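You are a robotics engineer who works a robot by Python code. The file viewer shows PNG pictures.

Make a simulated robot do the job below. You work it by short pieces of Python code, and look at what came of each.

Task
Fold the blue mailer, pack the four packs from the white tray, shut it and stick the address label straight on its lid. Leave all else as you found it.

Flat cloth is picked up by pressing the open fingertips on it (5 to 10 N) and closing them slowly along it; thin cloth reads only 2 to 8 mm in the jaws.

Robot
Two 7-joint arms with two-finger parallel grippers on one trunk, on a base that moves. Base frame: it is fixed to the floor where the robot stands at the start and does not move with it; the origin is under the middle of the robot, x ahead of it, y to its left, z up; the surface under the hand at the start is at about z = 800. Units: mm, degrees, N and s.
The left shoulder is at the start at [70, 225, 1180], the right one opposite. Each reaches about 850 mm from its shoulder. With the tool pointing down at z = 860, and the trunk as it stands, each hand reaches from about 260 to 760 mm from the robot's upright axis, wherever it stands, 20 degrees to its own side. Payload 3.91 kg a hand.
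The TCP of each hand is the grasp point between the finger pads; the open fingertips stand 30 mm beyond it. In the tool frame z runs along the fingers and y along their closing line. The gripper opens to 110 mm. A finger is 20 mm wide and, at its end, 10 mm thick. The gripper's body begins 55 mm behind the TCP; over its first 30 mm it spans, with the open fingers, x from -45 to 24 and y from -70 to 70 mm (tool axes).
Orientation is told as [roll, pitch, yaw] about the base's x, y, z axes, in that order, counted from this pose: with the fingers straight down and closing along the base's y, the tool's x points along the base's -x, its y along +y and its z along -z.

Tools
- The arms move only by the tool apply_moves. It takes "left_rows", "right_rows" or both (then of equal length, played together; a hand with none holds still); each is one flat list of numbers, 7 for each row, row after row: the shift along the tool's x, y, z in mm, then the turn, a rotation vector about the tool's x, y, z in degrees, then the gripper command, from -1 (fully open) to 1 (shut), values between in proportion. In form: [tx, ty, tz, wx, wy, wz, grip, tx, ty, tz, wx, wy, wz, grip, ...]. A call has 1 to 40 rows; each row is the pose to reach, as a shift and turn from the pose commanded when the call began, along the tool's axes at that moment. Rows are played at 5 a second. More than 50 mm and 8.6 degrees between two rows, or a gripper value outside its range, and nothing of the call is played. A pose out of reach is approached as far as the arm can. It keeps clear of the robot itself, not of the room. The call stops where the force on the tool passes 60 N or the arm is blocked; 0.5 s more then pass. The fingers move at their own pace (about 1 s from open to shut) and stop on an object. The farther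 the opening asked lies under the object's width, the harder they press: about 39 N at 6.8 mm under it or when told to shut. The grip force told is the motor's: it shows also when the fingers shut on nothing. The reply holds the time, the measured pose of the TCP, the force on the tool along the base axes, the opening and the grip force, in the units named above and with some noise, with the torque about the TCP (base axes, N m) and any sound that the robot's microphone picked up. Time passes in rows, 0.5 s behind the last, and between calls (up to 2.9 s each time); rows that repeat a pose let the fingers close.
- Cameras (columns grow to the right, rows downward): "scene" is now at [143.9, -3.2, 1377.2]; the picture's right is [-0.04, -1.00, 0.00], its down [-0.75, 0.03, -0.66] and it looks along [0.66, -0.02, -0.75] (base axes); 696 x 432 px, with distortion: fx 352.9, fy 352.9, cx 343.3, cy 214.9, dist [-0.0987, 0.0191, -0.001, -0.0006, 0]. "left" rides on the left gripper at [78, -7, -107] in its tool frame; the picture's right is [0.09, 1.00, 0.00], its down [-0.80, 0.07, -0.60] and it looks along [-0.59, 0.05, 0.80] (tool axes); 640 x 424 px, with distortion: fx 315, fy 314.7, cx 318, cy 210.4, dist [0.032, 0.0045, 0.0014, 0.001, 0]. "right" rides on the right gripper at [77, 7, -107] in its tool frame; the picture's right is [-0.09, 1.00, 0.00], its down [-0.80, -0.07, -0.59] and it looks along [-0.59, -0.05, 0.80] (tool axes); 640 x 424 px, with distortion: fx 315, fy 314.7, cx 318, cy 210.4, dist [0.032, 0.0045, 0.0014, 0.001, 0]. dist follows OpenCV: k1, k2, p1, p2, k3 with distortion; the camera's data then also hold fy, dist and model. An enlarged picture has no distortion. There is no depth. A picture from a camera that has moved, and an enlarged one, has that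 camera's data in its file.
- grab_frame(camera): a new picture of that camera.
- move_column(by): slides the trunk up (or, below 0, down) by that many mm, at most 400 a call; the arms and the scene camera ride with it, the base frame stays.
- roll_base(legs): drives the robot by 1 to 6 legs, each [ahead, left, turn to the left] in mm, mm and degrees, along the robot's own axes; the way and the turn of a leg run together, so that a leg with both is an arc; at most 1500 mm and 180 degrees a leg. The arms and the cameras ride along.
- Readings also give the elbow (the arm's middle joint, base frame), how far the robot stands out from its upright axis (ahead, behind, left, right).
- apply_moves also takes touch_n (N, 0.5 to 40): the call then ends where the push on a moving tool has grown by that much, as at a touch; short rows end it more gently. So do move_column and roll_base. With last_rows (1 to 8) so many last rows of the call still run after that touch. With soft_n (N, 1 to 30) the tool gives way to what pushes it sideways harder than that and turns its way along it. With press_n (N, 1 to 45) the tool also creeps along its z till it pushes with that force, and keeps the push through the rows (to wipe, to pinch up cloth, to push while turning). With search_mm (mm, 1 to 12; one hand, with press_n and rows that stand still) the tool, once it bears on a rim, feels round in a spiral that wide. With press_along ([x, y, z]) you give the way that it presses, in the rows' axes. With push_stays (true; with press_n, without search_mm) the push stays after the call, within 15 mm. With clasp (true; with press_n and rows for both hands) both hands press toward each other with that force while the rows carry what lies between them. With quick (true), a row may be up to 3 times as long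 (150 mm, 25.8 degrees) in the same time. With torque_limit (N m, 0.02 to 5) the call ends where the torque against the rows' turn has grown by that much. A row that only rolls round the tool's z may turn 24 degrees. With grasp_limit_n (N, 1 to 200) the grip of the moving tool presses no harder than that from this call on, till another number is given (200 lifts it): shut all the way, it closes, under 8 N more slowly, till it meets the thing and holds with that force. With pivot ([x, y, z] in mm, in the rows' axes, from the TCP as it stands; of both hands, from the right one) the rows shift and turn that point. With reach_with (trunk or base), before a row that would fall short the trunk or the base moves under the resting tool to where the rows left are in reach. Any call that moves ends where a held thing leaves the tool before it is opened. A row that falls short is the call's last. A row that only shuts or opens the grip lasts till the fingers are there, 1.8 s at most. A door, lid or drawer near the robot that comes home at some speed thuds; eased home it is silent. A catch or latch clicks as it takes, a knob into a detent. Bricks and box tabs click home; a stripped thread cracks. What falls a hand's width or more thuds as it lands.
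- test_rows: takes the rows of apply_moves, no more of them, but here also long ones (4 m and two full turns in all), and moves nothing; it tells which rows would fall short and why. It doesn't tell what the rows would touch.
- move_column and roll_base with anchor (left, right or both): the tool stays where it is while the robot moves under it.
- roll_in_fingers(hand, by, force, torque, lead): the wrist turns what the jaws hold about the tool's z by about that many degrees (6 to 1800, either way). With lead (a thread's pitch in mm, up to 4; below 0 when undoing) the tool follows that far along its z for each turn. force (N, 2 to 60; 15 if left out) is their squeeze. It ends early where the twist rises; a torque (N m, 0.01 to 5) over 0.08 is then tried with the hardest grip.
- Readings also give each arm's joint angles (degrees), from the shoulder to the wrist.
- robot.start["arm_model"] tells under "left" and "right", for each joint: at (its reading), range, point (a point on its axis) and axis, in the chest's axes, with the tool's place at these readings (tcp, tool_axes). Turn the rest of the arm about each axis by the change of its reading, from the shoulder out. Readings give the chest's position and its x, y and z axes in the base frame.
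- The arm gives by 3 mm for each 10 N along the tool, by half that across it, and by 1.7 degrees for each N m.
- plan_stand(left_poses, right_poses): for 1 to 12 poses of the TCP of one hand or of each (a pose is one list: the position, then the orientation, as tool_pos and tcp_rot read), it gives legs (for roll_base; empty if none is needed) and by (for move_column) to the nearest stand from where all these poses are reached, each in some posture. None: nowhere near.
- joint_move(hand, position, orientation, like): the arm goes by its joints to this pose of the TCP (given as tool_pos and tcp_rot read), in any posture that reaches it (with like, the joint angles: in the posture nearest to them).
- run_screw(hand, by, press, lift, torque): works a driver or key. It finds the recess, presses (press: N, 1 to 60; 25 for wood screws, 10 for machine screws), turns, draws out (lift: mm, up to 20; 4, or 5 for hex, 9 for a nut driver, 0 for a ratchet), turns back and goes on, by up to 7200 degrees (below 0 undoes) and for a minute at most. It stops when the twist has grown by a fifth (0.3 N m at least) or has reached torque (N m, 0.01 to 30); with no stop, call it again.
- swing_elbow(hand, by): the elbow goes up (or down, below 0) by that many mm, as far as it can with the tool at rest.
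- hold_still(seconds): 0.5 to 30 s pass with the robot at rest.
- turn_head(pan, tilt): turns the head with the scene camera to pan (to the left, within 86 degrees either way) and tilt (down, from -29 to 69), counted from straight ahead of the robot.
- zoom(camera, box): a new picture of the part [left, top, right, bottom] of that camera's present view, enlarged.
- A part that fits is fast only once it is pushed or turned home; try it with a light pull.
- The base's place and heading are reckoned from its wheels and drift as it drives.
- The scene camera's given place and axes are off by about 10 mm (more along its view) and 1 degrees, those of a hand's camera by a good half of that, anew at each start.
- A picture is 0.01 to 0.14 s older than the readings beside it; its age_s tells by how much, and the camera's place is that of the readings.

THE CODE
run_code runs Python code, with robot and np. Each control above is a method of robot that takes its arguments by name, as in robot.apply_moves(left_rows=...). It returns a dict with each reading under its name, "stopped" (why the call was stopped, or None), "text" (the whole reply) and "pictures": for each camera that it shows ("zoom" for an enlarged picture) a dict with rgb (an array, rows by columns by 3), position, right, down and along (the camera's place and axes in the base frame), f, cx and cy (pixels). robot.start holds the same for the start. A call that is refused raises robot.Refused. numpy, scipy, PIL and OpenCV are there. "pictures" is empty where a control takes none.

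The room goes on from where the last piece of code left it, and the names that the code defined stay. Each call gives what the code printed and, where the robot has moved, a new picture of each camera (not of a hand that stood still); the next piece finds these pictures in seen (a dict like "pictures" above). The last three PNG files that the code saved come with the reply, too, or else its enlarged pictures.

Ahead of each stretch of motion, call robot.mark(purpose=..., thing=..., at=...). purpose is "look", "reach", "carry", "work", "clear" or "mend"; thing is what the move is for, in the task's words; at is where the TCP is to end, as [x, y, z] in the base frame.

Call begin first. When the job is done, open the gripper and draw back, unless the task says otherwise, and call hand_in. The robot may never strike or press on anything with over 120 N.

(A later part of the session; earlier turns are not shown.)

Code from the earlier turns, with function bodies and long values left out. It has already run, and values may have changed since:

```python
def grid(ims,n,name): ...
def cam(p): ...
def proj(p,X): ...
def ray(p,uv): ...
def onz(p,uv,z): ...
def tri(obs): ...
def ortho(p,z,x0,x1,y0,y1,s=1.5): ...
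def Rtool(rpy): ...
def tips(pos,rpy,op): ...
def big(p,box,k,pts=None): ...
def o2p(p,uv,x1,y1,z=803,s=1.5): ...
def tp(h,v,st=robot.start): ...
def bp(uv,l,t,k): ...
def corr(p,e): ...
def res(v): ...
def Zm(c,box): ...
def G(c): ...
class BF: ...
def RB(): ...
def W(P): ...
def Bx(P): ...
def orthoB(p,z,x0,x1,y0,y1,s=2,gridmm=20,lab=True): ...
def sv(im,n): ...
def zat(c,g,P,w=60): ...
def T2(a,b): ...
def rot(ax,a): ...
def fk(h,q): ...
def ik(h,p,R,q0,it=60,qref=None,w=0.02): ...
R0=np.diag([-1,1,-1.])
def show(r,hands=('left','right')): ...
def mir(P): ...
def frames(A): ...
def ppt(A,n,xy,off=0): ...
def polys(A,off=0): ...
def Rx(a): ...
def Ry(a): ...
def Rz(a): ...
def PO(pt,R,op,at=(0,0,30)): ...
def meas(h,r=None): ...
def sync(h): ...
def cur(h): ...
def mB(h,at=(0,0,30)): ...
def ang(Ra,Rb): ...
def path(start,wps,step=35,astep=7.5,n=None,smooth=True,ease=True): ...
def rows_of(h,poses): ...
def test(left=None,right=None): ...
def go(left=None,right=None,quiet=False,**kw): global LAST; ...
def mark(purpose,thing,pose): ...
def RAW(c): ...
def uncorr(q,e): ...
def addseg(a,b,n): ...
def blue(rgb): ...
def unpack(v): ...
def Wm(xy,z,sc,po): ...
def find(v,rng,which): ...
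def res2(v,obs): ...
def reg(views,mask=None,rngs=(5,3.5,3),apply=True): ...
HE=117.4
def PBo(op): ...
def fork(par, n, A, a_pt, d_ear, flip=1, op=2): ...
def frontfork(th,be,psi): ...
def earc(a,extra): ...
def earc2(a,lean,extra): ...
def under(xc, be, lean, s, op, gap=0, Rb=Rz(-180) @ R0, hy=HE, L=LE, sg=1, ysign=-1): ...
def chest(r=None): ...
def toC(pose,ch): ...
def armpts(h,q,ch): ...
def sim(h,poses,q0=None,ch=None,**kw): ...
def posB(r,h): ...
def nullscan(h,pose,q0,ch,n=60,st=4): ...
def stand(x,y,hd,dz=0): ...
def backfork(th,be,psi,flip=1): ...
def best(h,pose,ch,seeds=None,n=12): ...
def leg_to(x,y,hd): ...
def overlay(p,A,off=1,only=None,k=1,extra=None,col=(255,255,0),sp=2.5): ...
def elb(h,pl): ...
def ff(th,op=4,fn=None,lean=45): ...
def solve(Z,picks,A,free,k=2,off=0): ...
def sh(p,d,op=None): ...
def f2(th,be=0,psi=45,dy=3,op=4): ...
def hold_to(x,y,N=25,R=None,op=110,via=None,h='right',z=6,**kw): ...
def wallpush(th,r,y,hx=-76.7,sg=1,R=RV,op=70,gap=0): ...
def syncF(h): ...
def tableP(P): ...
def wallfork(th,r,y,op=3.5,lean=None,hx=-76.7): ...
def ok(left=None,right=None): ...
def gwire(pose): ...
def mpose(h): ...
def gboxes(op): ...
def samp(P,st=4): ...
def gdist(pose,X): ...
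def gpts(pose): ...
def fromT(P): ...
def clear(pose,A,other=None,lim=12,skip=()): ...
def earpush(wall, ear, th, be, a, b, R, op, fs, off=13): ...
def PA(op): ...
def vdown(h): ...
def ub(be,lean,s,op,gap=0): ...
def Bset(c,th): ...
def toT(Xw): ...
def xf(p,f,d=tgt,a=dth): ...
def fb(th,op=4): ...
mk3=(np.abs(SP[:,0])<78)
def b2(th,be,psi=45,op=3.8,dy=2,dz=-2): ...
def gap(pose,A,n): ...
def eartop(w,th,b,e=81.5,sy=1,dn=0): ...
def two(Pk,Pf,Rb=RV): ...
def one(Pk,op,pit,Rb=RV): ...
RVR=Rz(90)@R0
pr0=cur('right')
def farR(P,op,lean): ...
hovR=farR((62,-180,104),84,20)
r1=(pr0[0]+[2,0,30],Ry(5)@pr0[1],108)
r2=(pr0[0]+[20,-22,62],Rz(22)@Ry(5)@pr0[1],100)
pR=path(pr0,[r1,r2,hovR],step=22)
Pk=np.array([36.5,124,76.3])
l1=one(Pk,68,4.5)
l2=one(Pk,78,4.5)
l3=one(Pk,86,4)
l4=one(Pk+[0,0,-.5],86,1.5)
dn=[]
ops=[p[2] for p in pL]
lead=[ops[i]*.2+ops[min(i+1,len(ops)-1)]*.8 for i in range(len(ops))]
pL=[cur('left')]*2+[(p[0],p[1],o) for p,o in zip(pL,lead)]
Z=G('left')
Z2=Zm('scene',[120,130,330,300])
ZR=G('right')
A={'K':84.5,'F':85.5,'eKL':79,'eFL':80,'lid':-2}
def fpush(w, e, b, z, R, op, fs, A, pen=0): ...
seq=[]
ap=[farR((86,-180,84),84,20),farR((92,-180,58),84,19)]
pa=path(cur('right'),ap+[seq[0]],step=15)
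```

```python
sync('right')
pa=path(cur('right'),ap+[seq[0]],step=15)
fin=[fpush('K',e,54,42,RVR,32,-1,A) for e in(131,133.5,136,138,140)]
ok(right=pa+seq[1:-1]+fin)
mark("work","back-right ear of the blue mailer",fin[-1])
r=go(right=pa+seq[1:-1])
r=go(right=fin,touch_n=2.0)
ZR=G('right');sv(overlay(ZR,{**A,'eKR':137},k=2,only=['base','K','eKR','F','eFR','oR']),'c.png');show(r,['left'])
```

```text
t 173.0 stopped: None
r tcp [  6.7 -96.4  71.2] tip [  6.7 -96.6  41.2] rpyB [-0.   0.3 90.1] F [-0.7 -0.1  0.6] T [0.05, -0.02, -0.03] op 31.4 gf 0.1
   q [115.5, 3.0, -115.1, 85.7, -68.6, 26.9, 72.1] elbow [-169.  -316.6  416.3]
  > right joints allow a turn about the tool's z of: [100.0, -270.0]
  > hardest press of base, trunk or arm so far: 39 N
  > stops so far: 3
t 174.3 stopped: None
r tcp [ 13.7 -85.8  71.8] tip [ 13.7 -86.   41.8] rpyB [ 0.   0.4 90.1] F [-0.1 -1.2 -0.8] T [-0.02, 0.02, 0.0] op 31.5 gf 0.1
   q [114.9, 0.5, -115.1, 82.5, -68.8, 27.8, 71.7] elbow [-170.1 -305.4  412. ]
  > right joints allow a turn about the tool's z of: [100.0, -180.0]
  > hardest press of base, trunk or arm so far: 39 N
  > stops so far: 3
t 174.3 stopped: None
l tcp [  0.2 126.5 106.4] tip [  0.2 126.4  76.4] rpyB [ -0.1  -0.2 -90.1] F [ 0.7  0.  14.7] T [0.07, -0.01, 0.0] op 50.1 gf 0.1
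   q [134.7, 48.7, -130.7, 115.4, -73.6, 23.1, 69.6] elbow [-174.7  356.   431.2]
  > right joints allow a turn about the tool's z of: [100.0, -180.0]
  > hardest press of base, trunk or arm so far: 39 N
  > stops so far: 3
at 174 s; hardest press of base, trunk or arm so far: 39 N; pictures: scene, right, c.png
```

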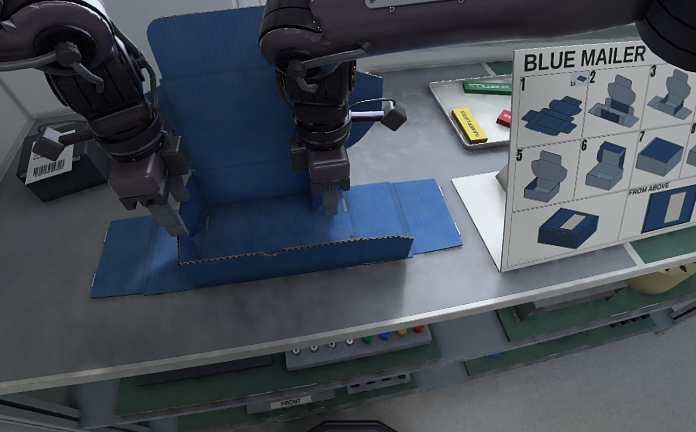

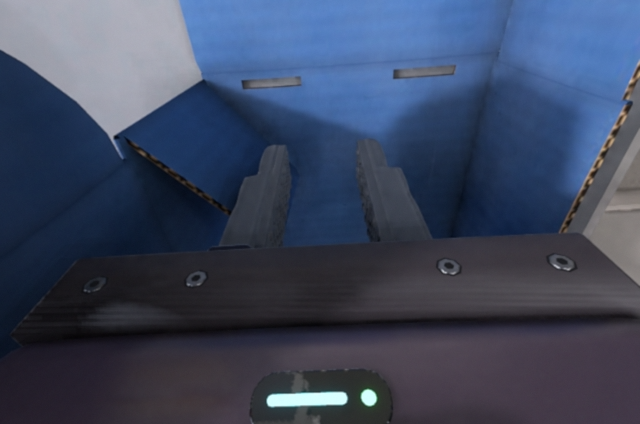

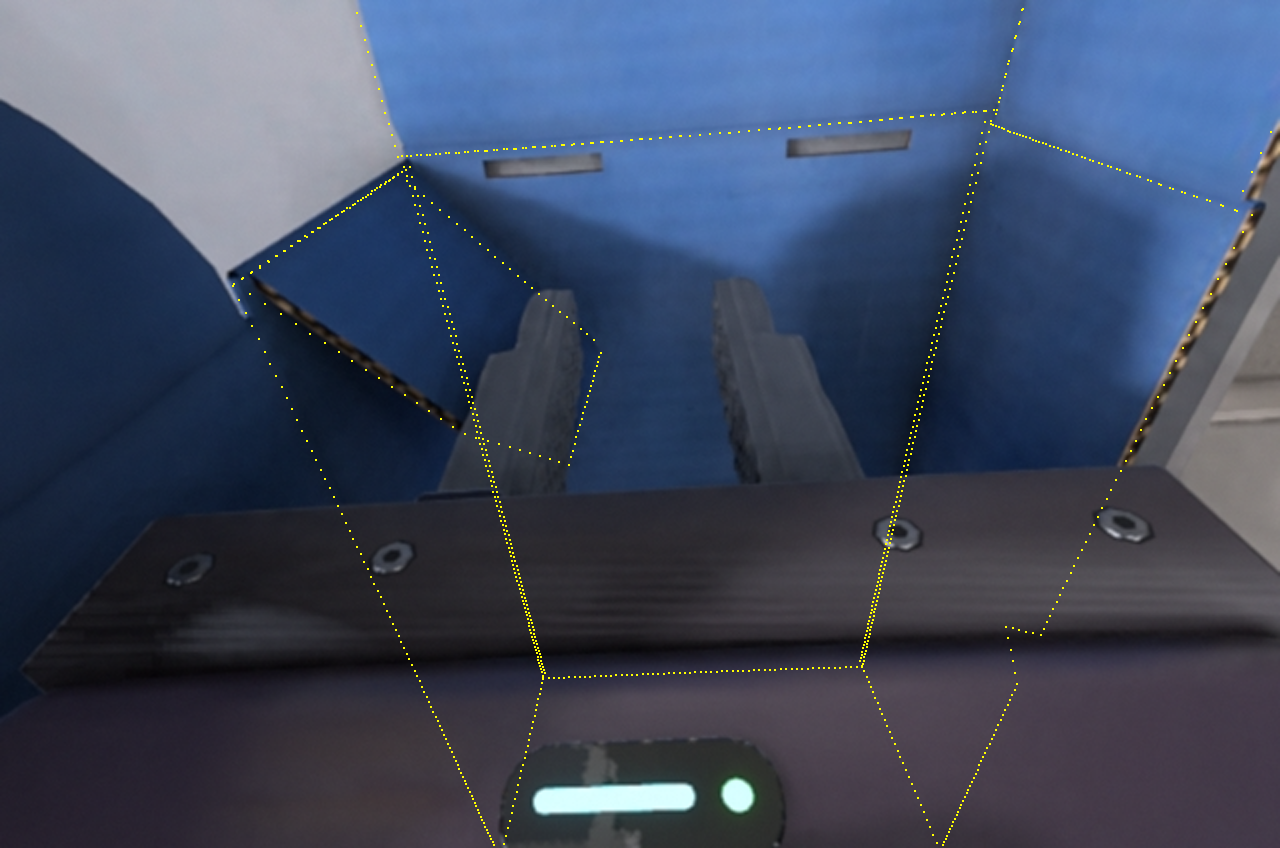

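```python
fin=[fpush('K',e,54,42,RVR,32,-1,A) for e in(142.5,145,147.5,150,152.5)]
print(fin[-1][0],clear(fin[-1],{**A,'eKR':152}))
r=go(right=fin,touch_n=1.8)
ZR=G('right');sv(overlay(ZR,{**A,'eKR':148},k=2,only=['base','K','eKR','F','eFR','oR']),'c.png');show(r,['left'])
```

```text
[ 25.  -74.5  72. ] lid/body:6 eKR/f-:-0 dR/body:11
t 175.7 stopped: None
r tcp [ 24.  -75.   72.2] tip [ 24.  -75.1  42.2] rpyB [-0.   0.3 90.1] F [-1.7 -0.1  1.4] T [-0.02, -0.05, 0.0] op 31.7 gf 0.0
   q [114.4, -2.4, -115.6, 78.1, -69.0, 29.1, 70.4] elbow [-165.8 -292.2  411.4]
  > right joints allow a turn about the tool's z of: [110.0, -160.0]
  > hardest press of base, trunk or arm so far: 39 N
  > stops so far: 3
t 175.7 stopped: None
l tcp [  0.2 126.5 106.4] tip [  0.2 126.4  76.4] rpyB [ -0.1  -0.2 -90.1] F [ 0.7  0.8 13.7] T [0.02, -0.04, 0.0] op 50.1 gf 0.1
   q [134.7, 48.7, -130.7, 115.4, -73.6, 23.1, 69.6] elbow [-174.7  356.   431.2]
  > right joints allow a turn about the tool's z of: [110.0, -160.0]
  > hardest press of base, trunk or arm so far: 39 N
  > stops so far: 3
at 176 s; hardest press of base, trunk or arm so far: 39 N; pictures: scene, right, c.png
```

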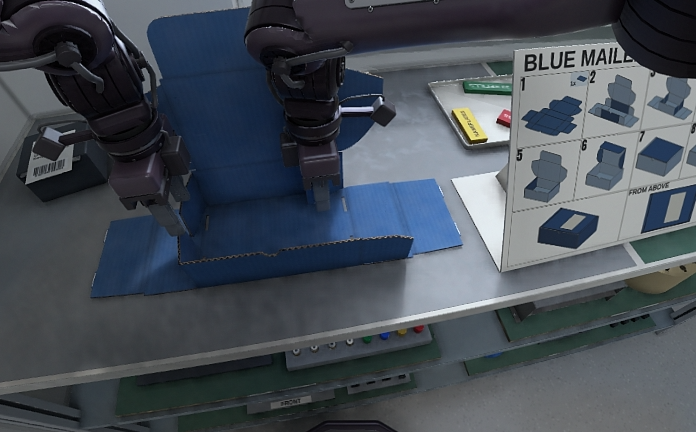

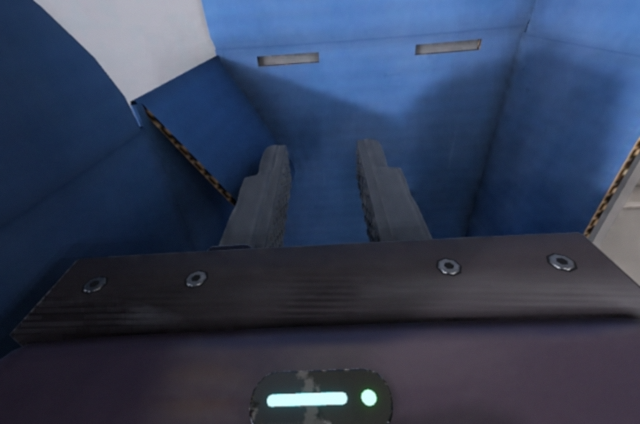

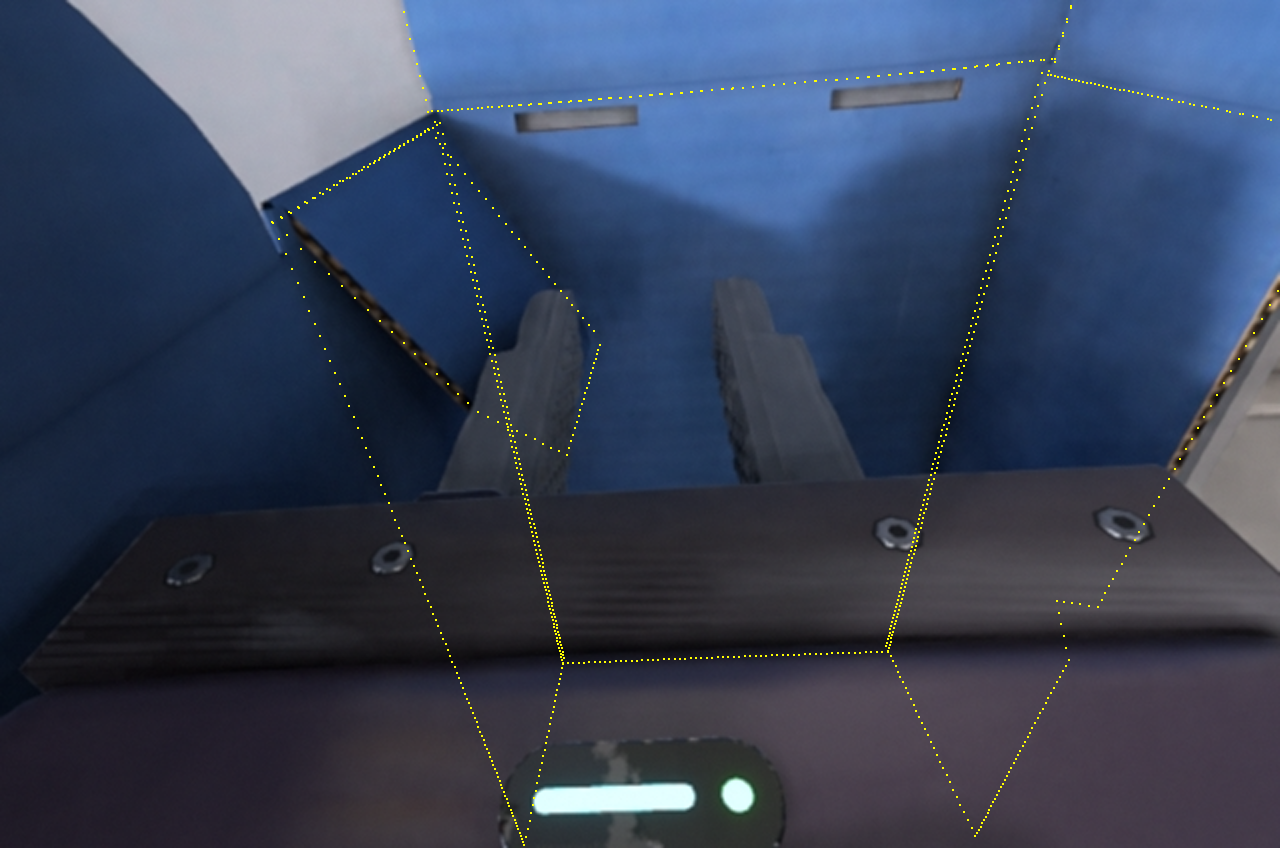

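```python
RF=Rz(10)@R0
def fpush2(e,b,z,R,op,A):
    n='eFR';AA={**A,n:e};T=frames(AA)[n]
    P=ppt(AA,n,(-(76.3+z+5),-(HE+b)));nrm=-T[0][:,2];nrm[2]=0;nrm/=np.linalg.norm(nrm)
    P[2]=z;d=40
    for _ in range(14):
        ps=PO(P+nrm*d,R,op);g=gap(ps,AA,n)[0];d-=0.9*g
    return ps
A.update({'eKR':87,'K':84.5,'F':85})
sq=[]
for e,b,yaw in((1,56,10),(15,55,8),(30,54,6),(45,53,5),(60,52,5),(75,51,5),(90,50,5),(105,50,7),(118,50,10),(130,50,12),(140,50,14),(147,50,15),(152,50,15)):
    ps=fpush2(e,b,44,Rz(yaw)@R0,4,A);sq.append(ps);print(e,ps[0].round(0),clear(ps,{**A,'eFR':e},other=mpose('left'),lim=12))
c=cur('right')
wp=[PO((6,-93,60),Rz(88)@R0,30),PO((-12,-122,90),Rz(72)@R0,20),PO((-66,-166,94),Rz(30)@R0,6),PO((-100,-175,76),Rz(14)@R0,4),sh(sq[0],(-5,0,0))]
pa=path(c,wp,step=26)
for p in pa: print(p[0].round(0),round(p[2]),clear(p,{**A,'eKR':87},lim=10))
elb('right',pa+sq);ok(right=pa+sq)
```

```text
1 [ -94. -174.   74.] eFR/f-:0
15 [ -82. -175.   74.] eFR/f+:0
30 [ -70. -174.   74.] eFR/f+:0
45 [ -58. -170.   74.] eFR/f+:0
60 [ -47. -162.   74.] eFR/f+:0
75 [ -37. -150.   74.] eFR/f+:0
90 [ -31. -135.   74.] eFR/f+:0
105 [ -28. -122.   74.] eFR/f+:0
118 [ -28. -110.   74.] eFR/f+:0
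130 [ -31. -100.   74.] eFR/f+:0
140 [-35. -91.  74.] eFR/f+:0
147 [-40. -84.  74.] eFR/f+:0
152 [-42. -81.  74.] eFR/f+:0
[ 14. -84.  81.] 31 
[  5. -95.  92.] 29 
[  -3. -107.  107.] 26 eKR/f-:4
[ -10. -119.  119.] 21 
[ -18. -129.  121.] 18 
[ -27. -139.  122.] 16 
[ -37. -148.  123.] 13 
[ -47. -155.  124.] 10 
[ -57. -162.  124.] 8 
[ -70. -167.  124.] 6 
[ -89. -172.  117.] 5 
[-100. -175.  108.] 4 eFR/f+:9
[-100. -175.   93.] 4 eFR/f-:4
[ -99. -174.   74.] 4 eFR/f-:4
right err 0.2 0.0 elbow min [-219.2 -436.5  386.2] max [-166.9 -301.9  431.4] 
  qmin [ 109.2    0.3 -114.7   81.1  -81.    14.9   71.5] qmax [ 118.7   28.1 -101.5  116.3  -69.5   28.8  157.9]
at 176 s; hardest press of base, trunk or arm so far: 39 N; pictures: scene
```

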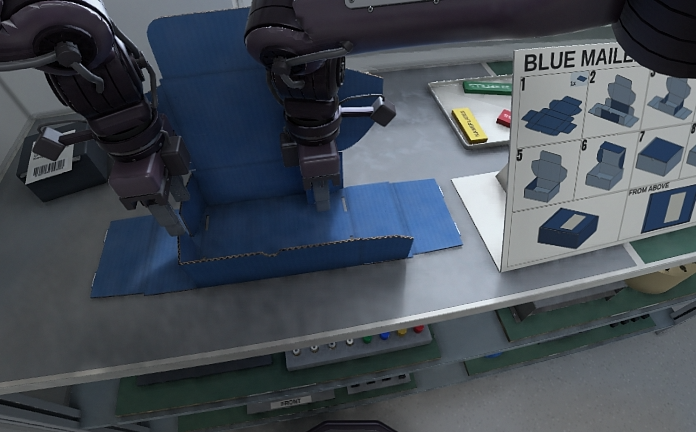

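```python
wp[3]=sh(wp[3],(-4,0,2));wp[4]=sh(wp[4],(-2,0,0))
pa=path(cur('right'),wp,step=26)
mark("work","front-right ear of the blue mailer",sq[-1])
r=go(right=pa+sq[1:])
ZR=G('right');sv(overlay(ZR,{**A,'eFR':148},k=2,only=['base','K','eKR','F','eFR','oR']),'c.png');show(r,['left'])
Z2=Zm('scene',[230,130,480,300]);sv(overlay(Z2,{**A,'eFR':148},k=2,only=['base','K','eKR','F','eFR','oR','iR']),'b.png')
```

```text
t 181.1 stopped: None
r tcp [-41.9 -83.9  74.4] tip [-41.8 -84.   44.4] rpyB [-0.1 -0.2 15.1] F [ 0.5 -2.   0.9] T [0.03, 0.03, 0.02] op 4.0 gf 0.1
   q [116.9, 6.0, -111.5, 97.7, -67.9, 23.6, 156.3] elbow [-177.8 -333.7  422.2]
  > right joints allow a turn about the tool's z of: [20.0, -230.0]
  > hardest press of base, trunk or arm so far: 39 N
  > stops so far: 3
t 181.1 stopped: None
l tcp [  0.3 126.4 102.8] tip [  0.1 126.4  72.8] rpyB [ -0.3  -0.1 -90.3] F [-1.5  0.9  9.4] T [0.03, -0.04, 0.01] op 50.5 gf 0.1
   q [134.4, 48.8, -130.9, 115.6, -73.4, 22.8, 69.6] elbow [-171.6  356.   431.3]
  > right joints allow a turn about the tool's z of: [20.0, -230.0]
  > hardest press of base, trunk or arm so far: 39 N
  > stops so far: 3
at 181 s; hardest press of base, trunk or arm so far: 39 N; pictures: scene, right, c.png, b.png
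```

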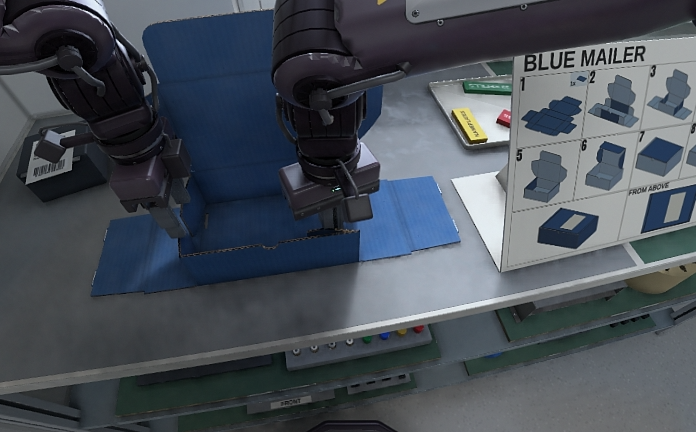

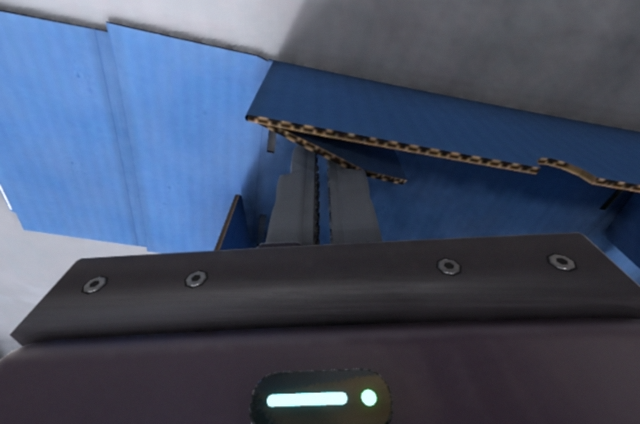

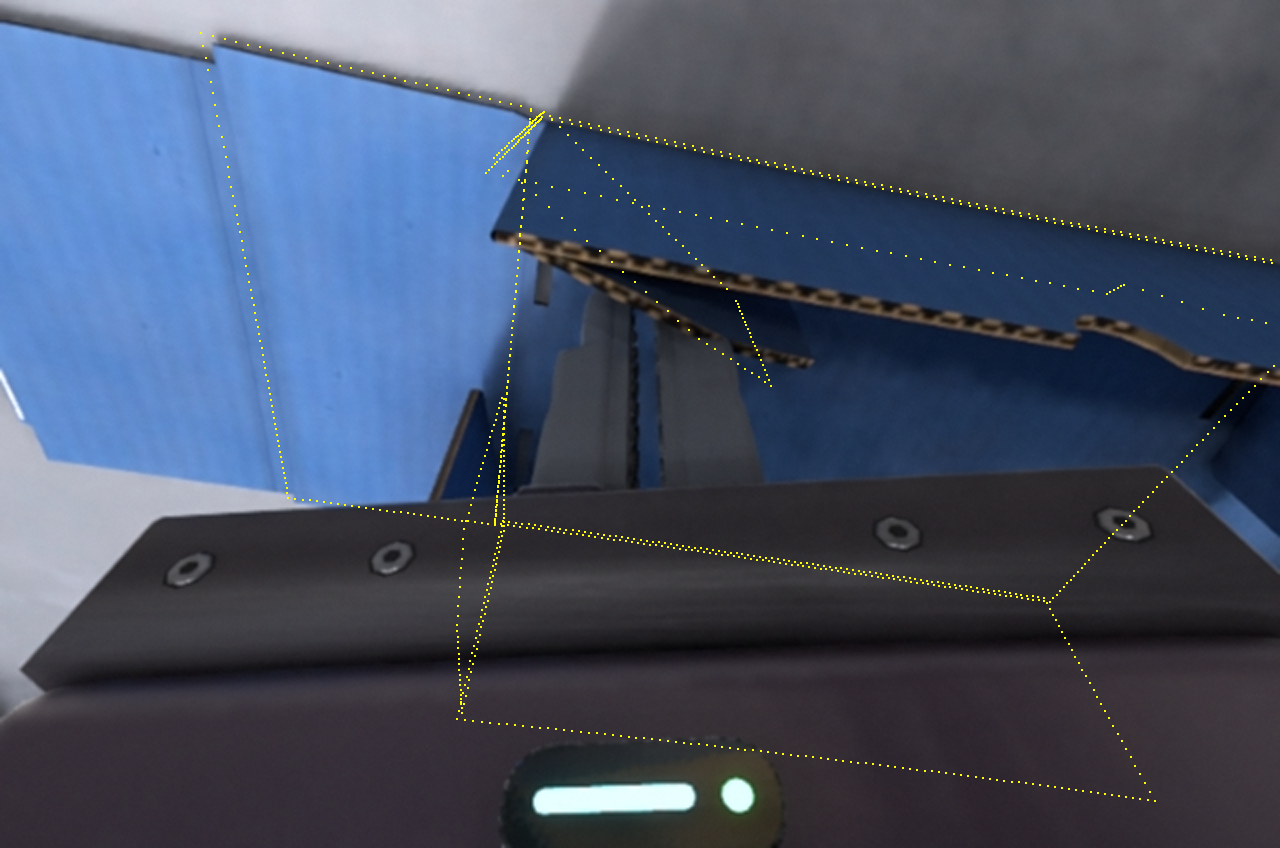

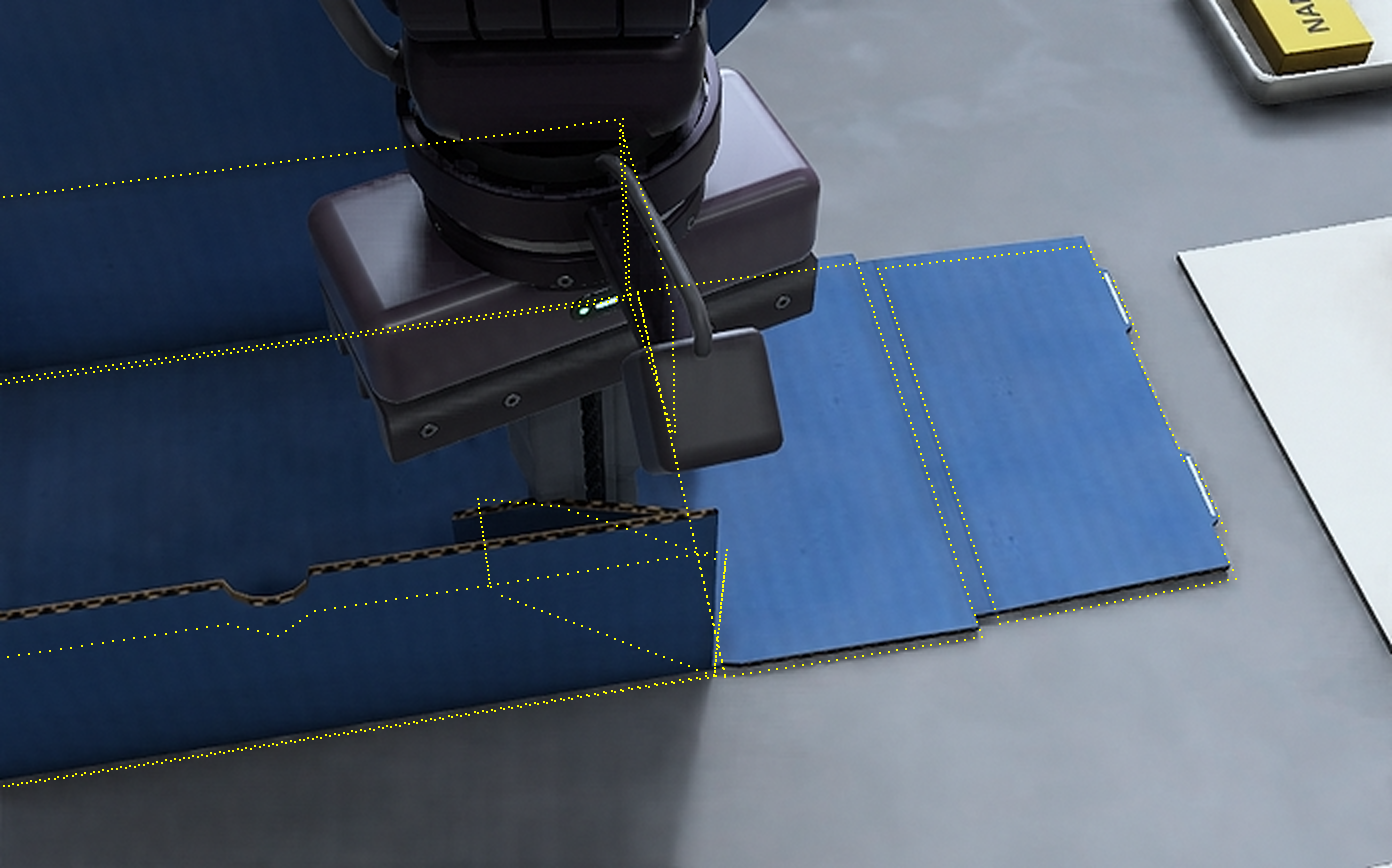

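```python
RL=Rx(2)@R0   # top leans to -y
print((RL@[0,0,-1]).round(3))
hv=PO((2,-287,28),RL,100,PBo(100))
wp=[PO((-36,-96,62),Rz(12)@R0,6),PO((-26,-122,92),Rz(8)@R0,22),PO((-10,-190,88),Rz(3)@RL,70),sh(hv,(0,1,22)),hv]
pa=path(cur('right'),wp,step=27)
AA={**A,'F':91,'K':87,'eFR':100,'eKR':83}
for p in pa: print(p[0].round(0),round(p[2]),clear(p,AA,lim=10))
elb('right',pa);ok(right=pa)
mark("reach","right side wall of the blue mailer",hv)
r=go(right=pa);show(r,['left'])
ZR=G('right');Z=G('left');Z3=Zm('scene',[80,190,300,310]);Z4=Zm('scene',[300,150,480,290])
reg([Z3,Z4],mk3,apply=False);reg([ZR],mk3,apply=False)
```

```text
[ 0. -0.  1.]
[-38. -92.  87.] 5 eFR/f-:4
[ -32. -106.  107.] 12 eFR/f-:3
[ -26. -123.  122.] 23 
[ -19. -149.  121.] 42 
[ -13. -179.  119.] 61 
[  -6. -206.  113.] 78 
[   0. -229.   96.] 91 board/body:17
[   2. -237.   78.] 100 board/body:9
[   2. -238.   60.] 100 board/body:9
right err 0.0 0.0 elbow min [-219.2 -426.2  407. ] max [-182.7 -334.7  443.1] 
  qmin [ 116.     6.9 -120.8   95.2  -72.3   22.7  147.9] qmax [ 121.4   25.4 -111.2   96.5  -67.1   29.3  155.9]
t 183.6 stopped: None
r tcp [   0.6 -240.6   62.5] tip [   0.7 -239.5   32.5] rpyB [ 2.1 -0.2 -0.2] F [-0.3 -0.5 -0.1] T [0.01, 0.01, 0.02] op 99.6 gf 0.1
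   q [117.3, 26.3, -121.2, 97.4, -66.7, 22.5, 149.4] elbow [-219.4 -427.8  411.2]
  > right joints allow a turn about the tool's z of: [30.0, -330.0]
  > hardest press of base, trunk or arm so far: 39 N
  > stops so far: 3
t 183.6 stopped: None
l tcp [  0.3 126.1 102.8] tip [  0.1 126.1  72.8] rpyB [ -0.4  -0.1 -90.2] F [-0.7  1.6  8.8] T [0.05, -0.03, 0.04] op 50.5 gf 0.0
   q [134.4, 48.8, -130.9, 115.6, -73.5, 22.8, 69.7] elbow [-171.6  356.   431.3]
  > right joints allow a turn about the tool's z of: [30.0, -330.0]
  > hardest press of base, trunk or arm so far: 39 N
  > stops so far: 3
reg 50 [546.97, -146.9, -16.75] was [ 542.7 -146.5] -16.58 rms 0.61
reg 15 [544.66, -146.34, -16.5] was [ 542.7 -146.5] -16.58 rms 0.57
at 184 s; hardest press of base, trunk or arm so far: 39 N; pictures: scene, right, 318_zoom.png, 319_zoom.png
```

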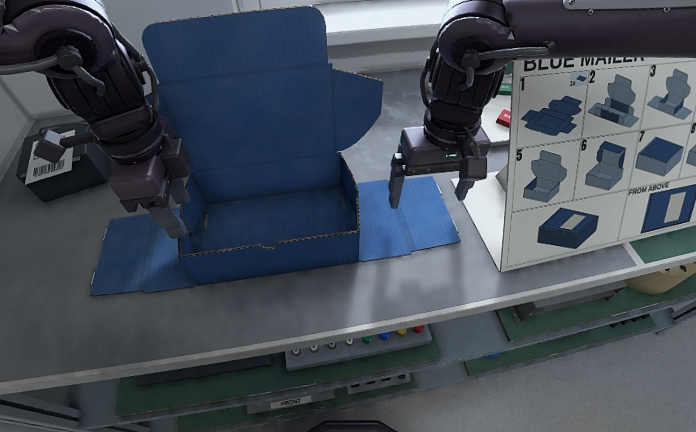

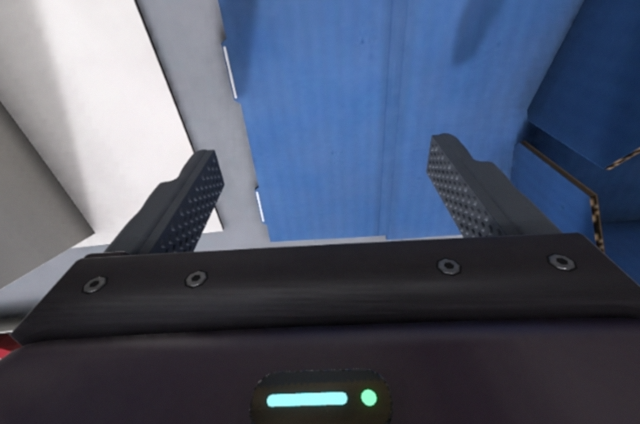

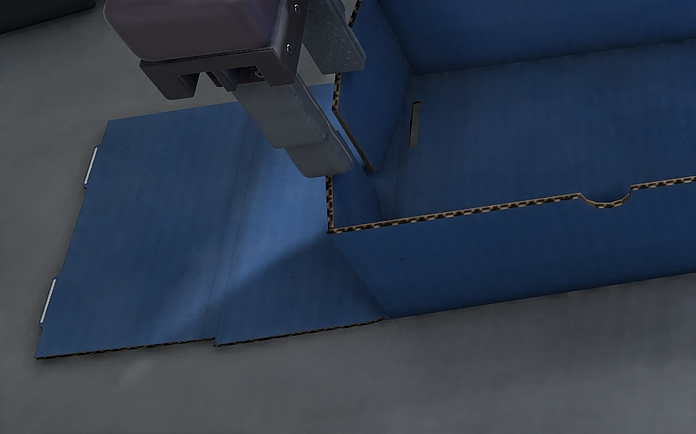

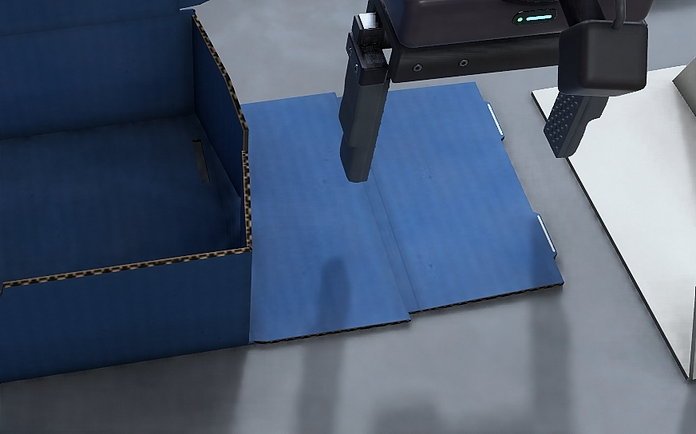

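```python
reg([Z3,Z4,ZR],mk3,apply=True)
AA={**A,'F':91,'K':87,'eFR':90,'eKR':83,'eKL':78,'eFL':80}
sv(overlay(ZR,AA,k=2,only=['base','K','eKR','F','eFR','oR','iR']),'a.png')
sv(overlay(Z4,AA,k=2,only=['base','K','eKR','F','eFR','oR','iR']),'b.png')
sv(overlay(Z,AA,k=2,only=['base','K','eKL','F','eFL','oL']),'c.png')
```

```text
reg 64 [546.8, -146.9, -16.79] was [ 542.7 -146.5] -16.58 rms 0.61
at 184 s; hardest press of base, trunk or arm so far: 39 N; pictures: a.png, b.png, c.png
```

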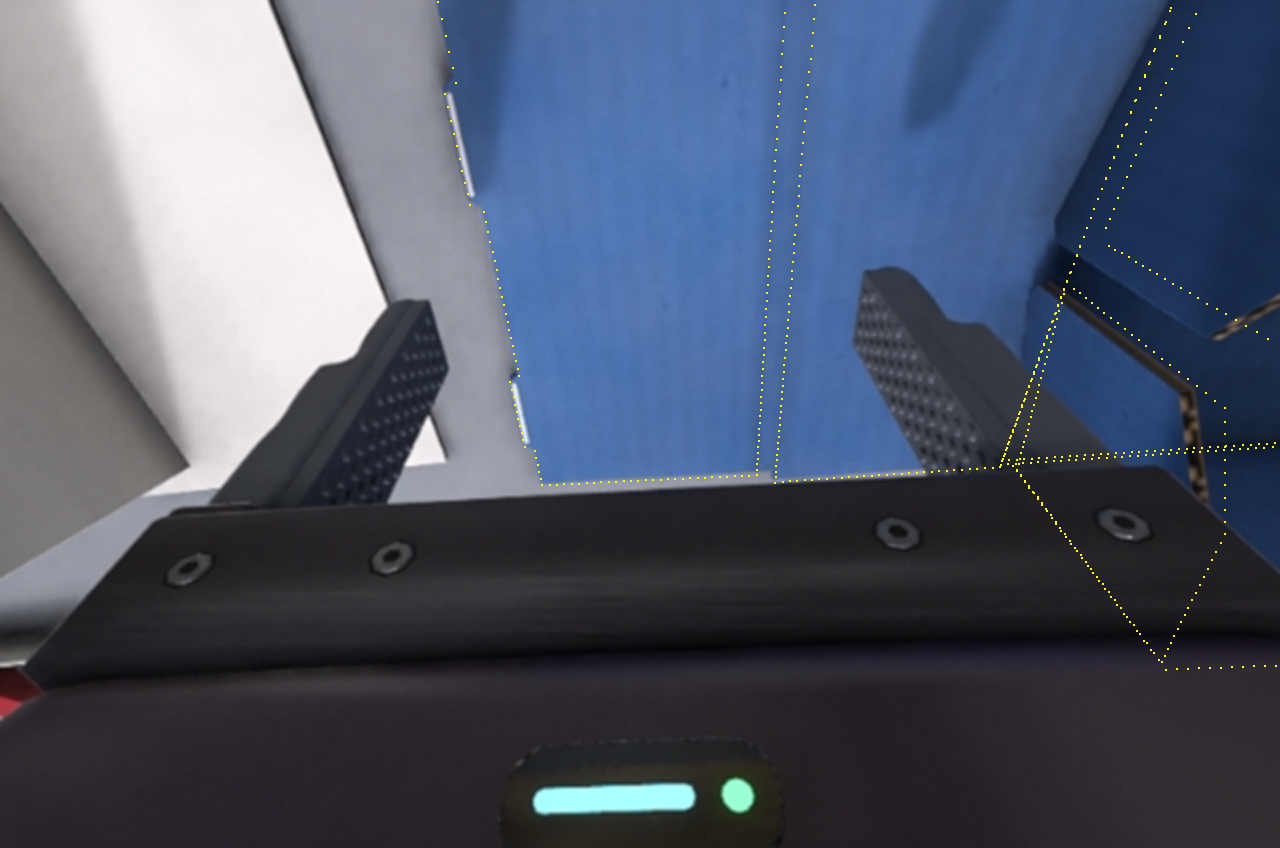

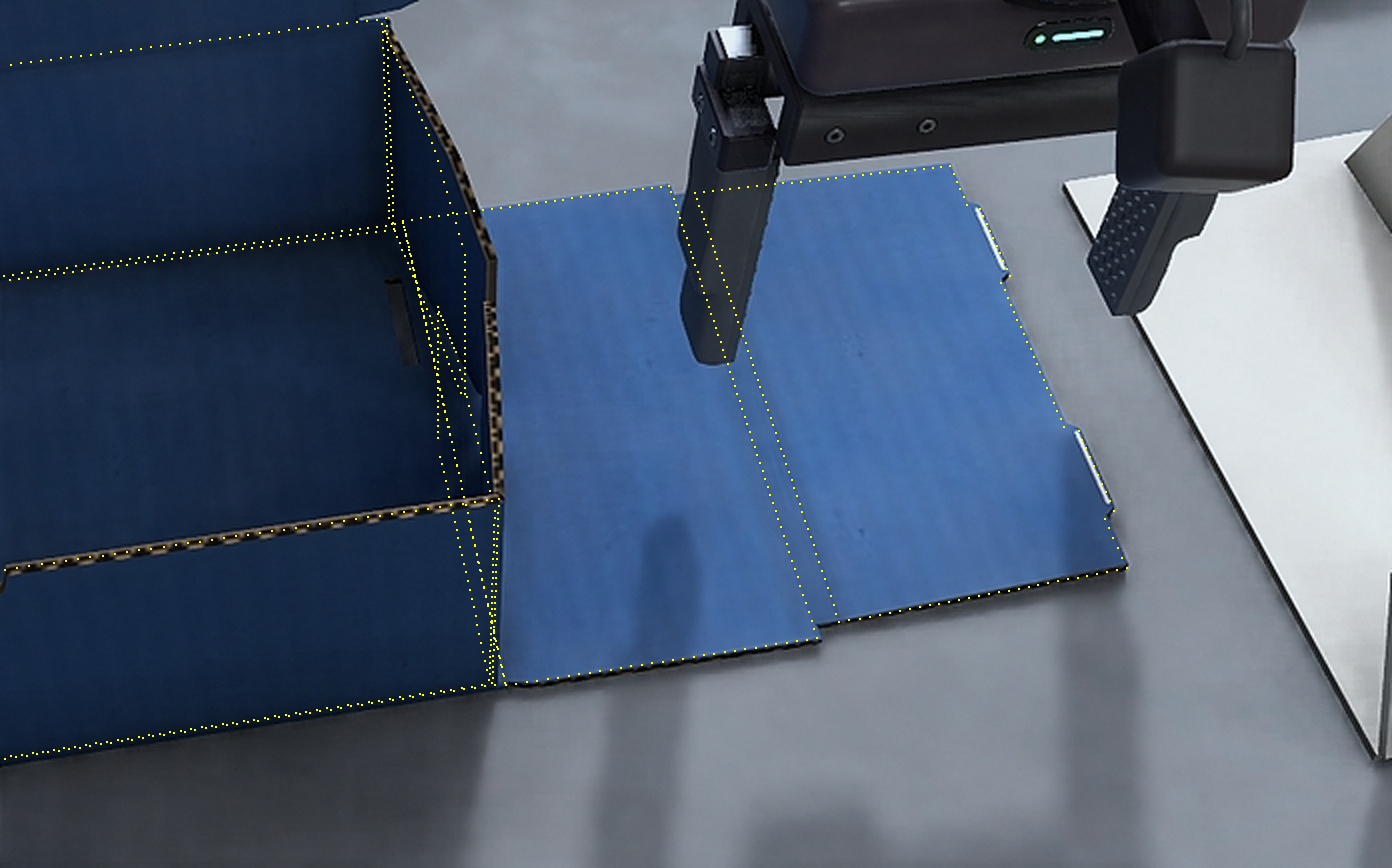

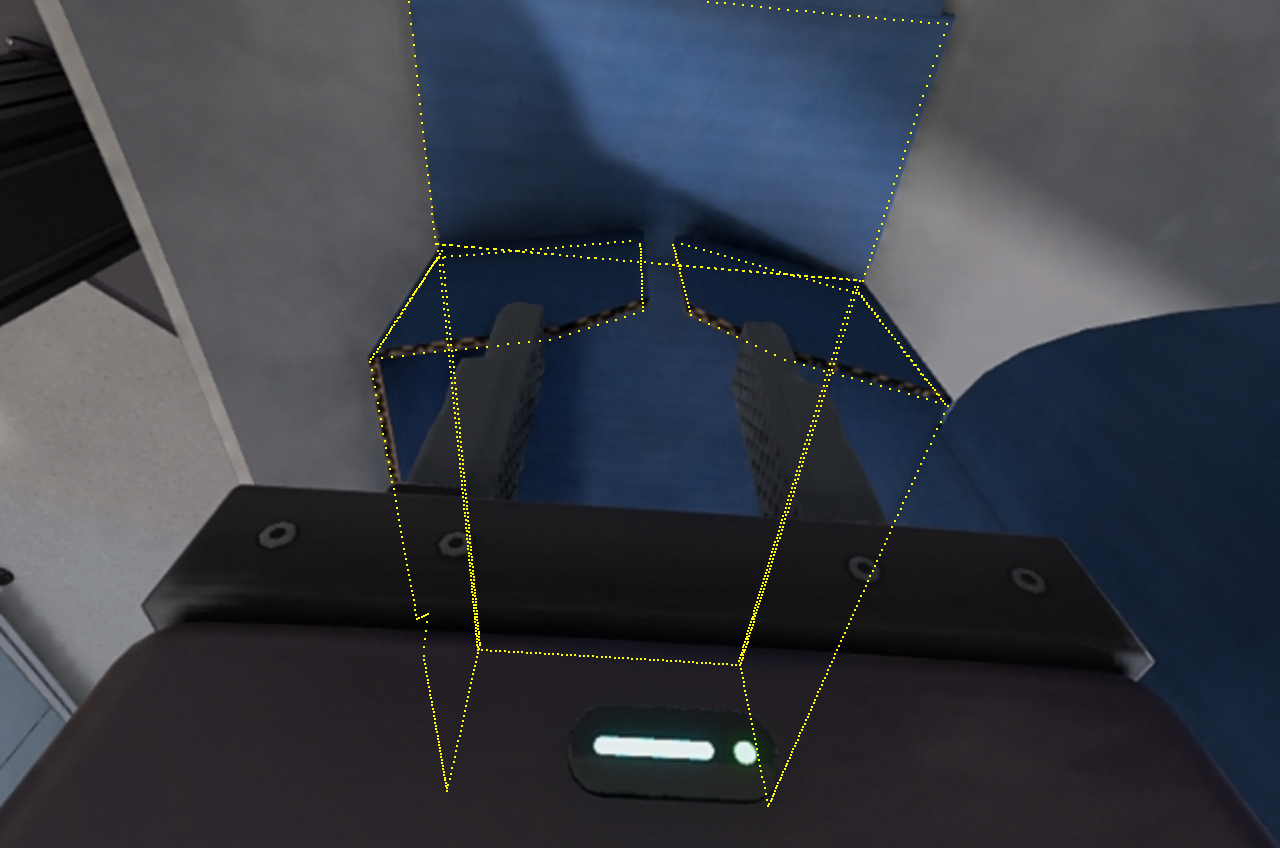

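```python
def crease(hist,k):
    s=0;out=[]
    for t in hist:
        sb=t-s;lim=21+0.38*max(0,s/0.62)
        if sb>lim: s=0.62*(t-21)
        out.append(k*(t-s))
    return np.array(out)
def chainpt(t1,ph,r,sy=-1,off=-1.15,x=0):
    S='R' if sy<0 else 'L';return ppt({'o'+S:t1,'s'+S:ph/2,'i'+S:ph/2},'i'+S,(x,sy*(205.4+r)),off)
def forces(P,r):
    P=np.array(P,float);M1=crease(P[:,0],2.48);M2=crease(P[:,1]/2,2.37)
    for (t1,ph),m1,m2 in zip(P,M1,M2):
        p=chainpt(t1,ph,r)[1:];h2=ppt({'oR':t1,'sR':ph/2},'sR',(0,-202.1))[1:];h1=np.array([-120.4,1.15])
        a=np.radians(t1+ph);n=np.array([np.sin(a),np.cos(a)]);tt=np.array([-np.cos(a),np.sin(a)])
        cr=lambda d,f:-(d[0]*f[1]-d[1]*f[0])
        N,T=np.linalg.solve([[cr(p-h1,n),cr(p-h1,tt)],[cr(p-h2,n),cr(p-h2,tt)]],[m1+4*np.cos(np.radians(t1)),m2+1.5*np.cos(a)])
        print(int(t1),int(ph),'tip',p.round(0),'N',round(N,2),'T/N',round(T/N,2),'F',(N*n+T*tt).round(2))
forces([(0,77),(8,74),(15,68),(25,60),(38,54),(52,52),(65,56),(75,64),(82,72),(83,80),(84,92)],42)
for n,o in (('KR',solve(Z4,[('eKR',(135.9,-189.5),(492,258)),('eKR',(150.8,-117.4),(392,32))],AA,['K','eKR'])),('FR',solve(Z4,[('eFR',(-136.4,-189.5),(490,302)),('eFR',(-151.3,-117.4),(498,495))],AA,['F','eFR']))):pass
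print(cur('left')[0],mpose('left')[0],cur('right')[0],mpose('right')[0])
```

```text
0 77 tip [-215.   46.] N 1.56 T/N -0.76 F [ 1.8 -0.8]
8 74 tip [-210.   58.] N 1.46 T/N -0.65 F [ 1.6 -0.7]
15 68 tip [-207.   68.] N 1.28 T/N -0.58 F [ 1.4 -0.6]
25 60 tip [-200.   81.] N 1.04 T/N -0.41 F [ 1.1 -0.3]
38 54 tip [-185.   97.] N 0.86 T/N -0.16 F [ 0.8 -0.2]
52 52 tip [-161.  110.] N 0.78 T/N 0.17 F [ 0.8 -0.1]
65 56 tip [-133.  115.] N 0.87 T/N 0.25 F [ 0.9 -0.3]
75 64 tip [-108.  111.] N 1.08 T/N 0.19 F [ 0.9 -0.7]
82 72 tip [-91. 104.] N 1.29 T/N 0.17 F [ 0.8 -1.1]
83 80 tip [-86.  98.] N 1.45 T/N 0.19 F [ 0.7 -1.3]
84 92 tip [-82.  88.] N 1.56 T/N 0.33 F [ 0.6 -1.5]
{'K': 89.0, 'eKR': 78.3} res [ 1.  2. -5. -3.]
{'F': 93.9, 'eFR': 79.9} res [ 0.  1. -3.  1.]
[ -5.9 123.2  98.8] [ -4.2 125.3 102.8] [  -1.2 -238.9   59.7] [  -2.6 -241.4   62.5]
at 184 s; hardest press of base, trunk or arm so far: 39 N; pictures: none, as the robot has not moved
```

```python
sync('right')
l0=cur('left');Lh=sh(l0,(-2.5,0,-7),44)
pL=[sh(l0,(-1,0,-1.5),44),sh(l0,(-2,0,-3.5),44),sh(l0,(-2.5,0,-5.5),44),Lh]
d1=PO((-6,-285.5,6),RL,100,PBo(100))
pR=path(cur('right'),[d1],n=4)
mark("reach","right side wall of the blue mailer",d1)
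r=go(pL,pR)
r=go(right=[sh(d1,(0,0,-z)) for z in(2,3.5,5,6.2,7.4,8.6)],touch_n=2.0);show(r,['left'])
print(mB('right',PBo(100)))
ZR=G('right');sv(overlay(ZR,AA,k=2,only=['oR','iR']),'a.png')
Zz=Zm('right',[170,110,290,200]);sv(overlay(Zz,AA,k=2,only=['oR','iR']),'b.png')
```

```text
t 185.4 stopped: None
l tcp [ -8.9 124.7 101.3] tip [ -9.3 124.7  71.3] rpyB [ -0.7   0.  -90. ] F [ 0.4  3.2 21.7] T [0.08, 0.54, -0.07] op 43.9 gf 0.1
   q [134.1, 48.8, -130.8, 115.6, -73.6, 23.0, 69.7] elbow [-173.8  352.6  430.2]
r tcp [  -6.5 -236.5   34.2] tip [  -6.4 -235.4    4.2] rpyB [ 2.1 -0.2 -0. ] F [-0.4  0.1  0.4] T [-0.06, -0.02, -0.03] op 99.6 gf 0.1
   q [114.0, 25.5, -121.5, 97.2, -64.9, 19.6, 150.3] elbow [-208.  -430.5  399.5]
  > left joints allow a turn about the tool's z of: [240.0, -100.0]
  > right joints allow a turn about the tool's z of: [30.0, -330.0]
  > hardest press of base, trunk or arm so far: 39 N
  > stops so far: 3
t 186.9 stopped: stopped in row 5 (right hand): the force on the tool changed by as much as was asked; the commanded pose now lies on the row's line, as far along as the tool got
r tcp [  -5.4 -233.3   31.9] tip [  -5.4 -232.4    1.9] rpyB [ 1.8 -0.1 -0. ] F [-0.  -0.2  0.7] T [-0.04, 0.01, -0.04] op 99.6 gf 0.0
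   q [113.5, 25.3, -121.5, 97.1, -64.8, 19.1, 150.5] elbow [-208.5 -429.9  396.3]
  > right joints allow a turn about the tool's z of: [30.0, -330.0]
  > hardest press of base, trunk or arm so far: 39 N
  > stops so far: 3
  > stopped in row 5 (right hand): the force on the tool changed by as much as was asked; the commanded pose now lies on the row's line, as far along as the tool got
t 186.9 stopped: stopped in row 5 (right hand): the force on the tool changed by as much as was asked; the commanded pose now lies on the row's line, as far along as the tool got
l tcp [ -7.8 126.2 102.3] tip [ -8.3 126.2  72.3] rpyB [ -0.9   0.  -90. ] F [-0.2  0.4  3.8] T [0.01, 0.02, -0.02] op 43.9 gf 0.0
   q [134.2, 48.8, -130.6, 115.5, -73.9, 23.2, 69.6] elbow [-176.8  356.8  431.3]
  > right joints allow a turn about the tool's z of: [30.0, -330.0]
  > hardest press of base, trunk or arm so far: 39 N
  > stops so far: 3
  > stopped in row 5 (right hand): the force on the tool changed by as much as was asked; the commanded pose now lies on the row's line, as far along as the tool got
[  -5.4 -282.4    0.3]
at 187 s; hardest press of base, trunk or arm so far: 39 N; pictures: scene, right, left, a.png, b.png
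```

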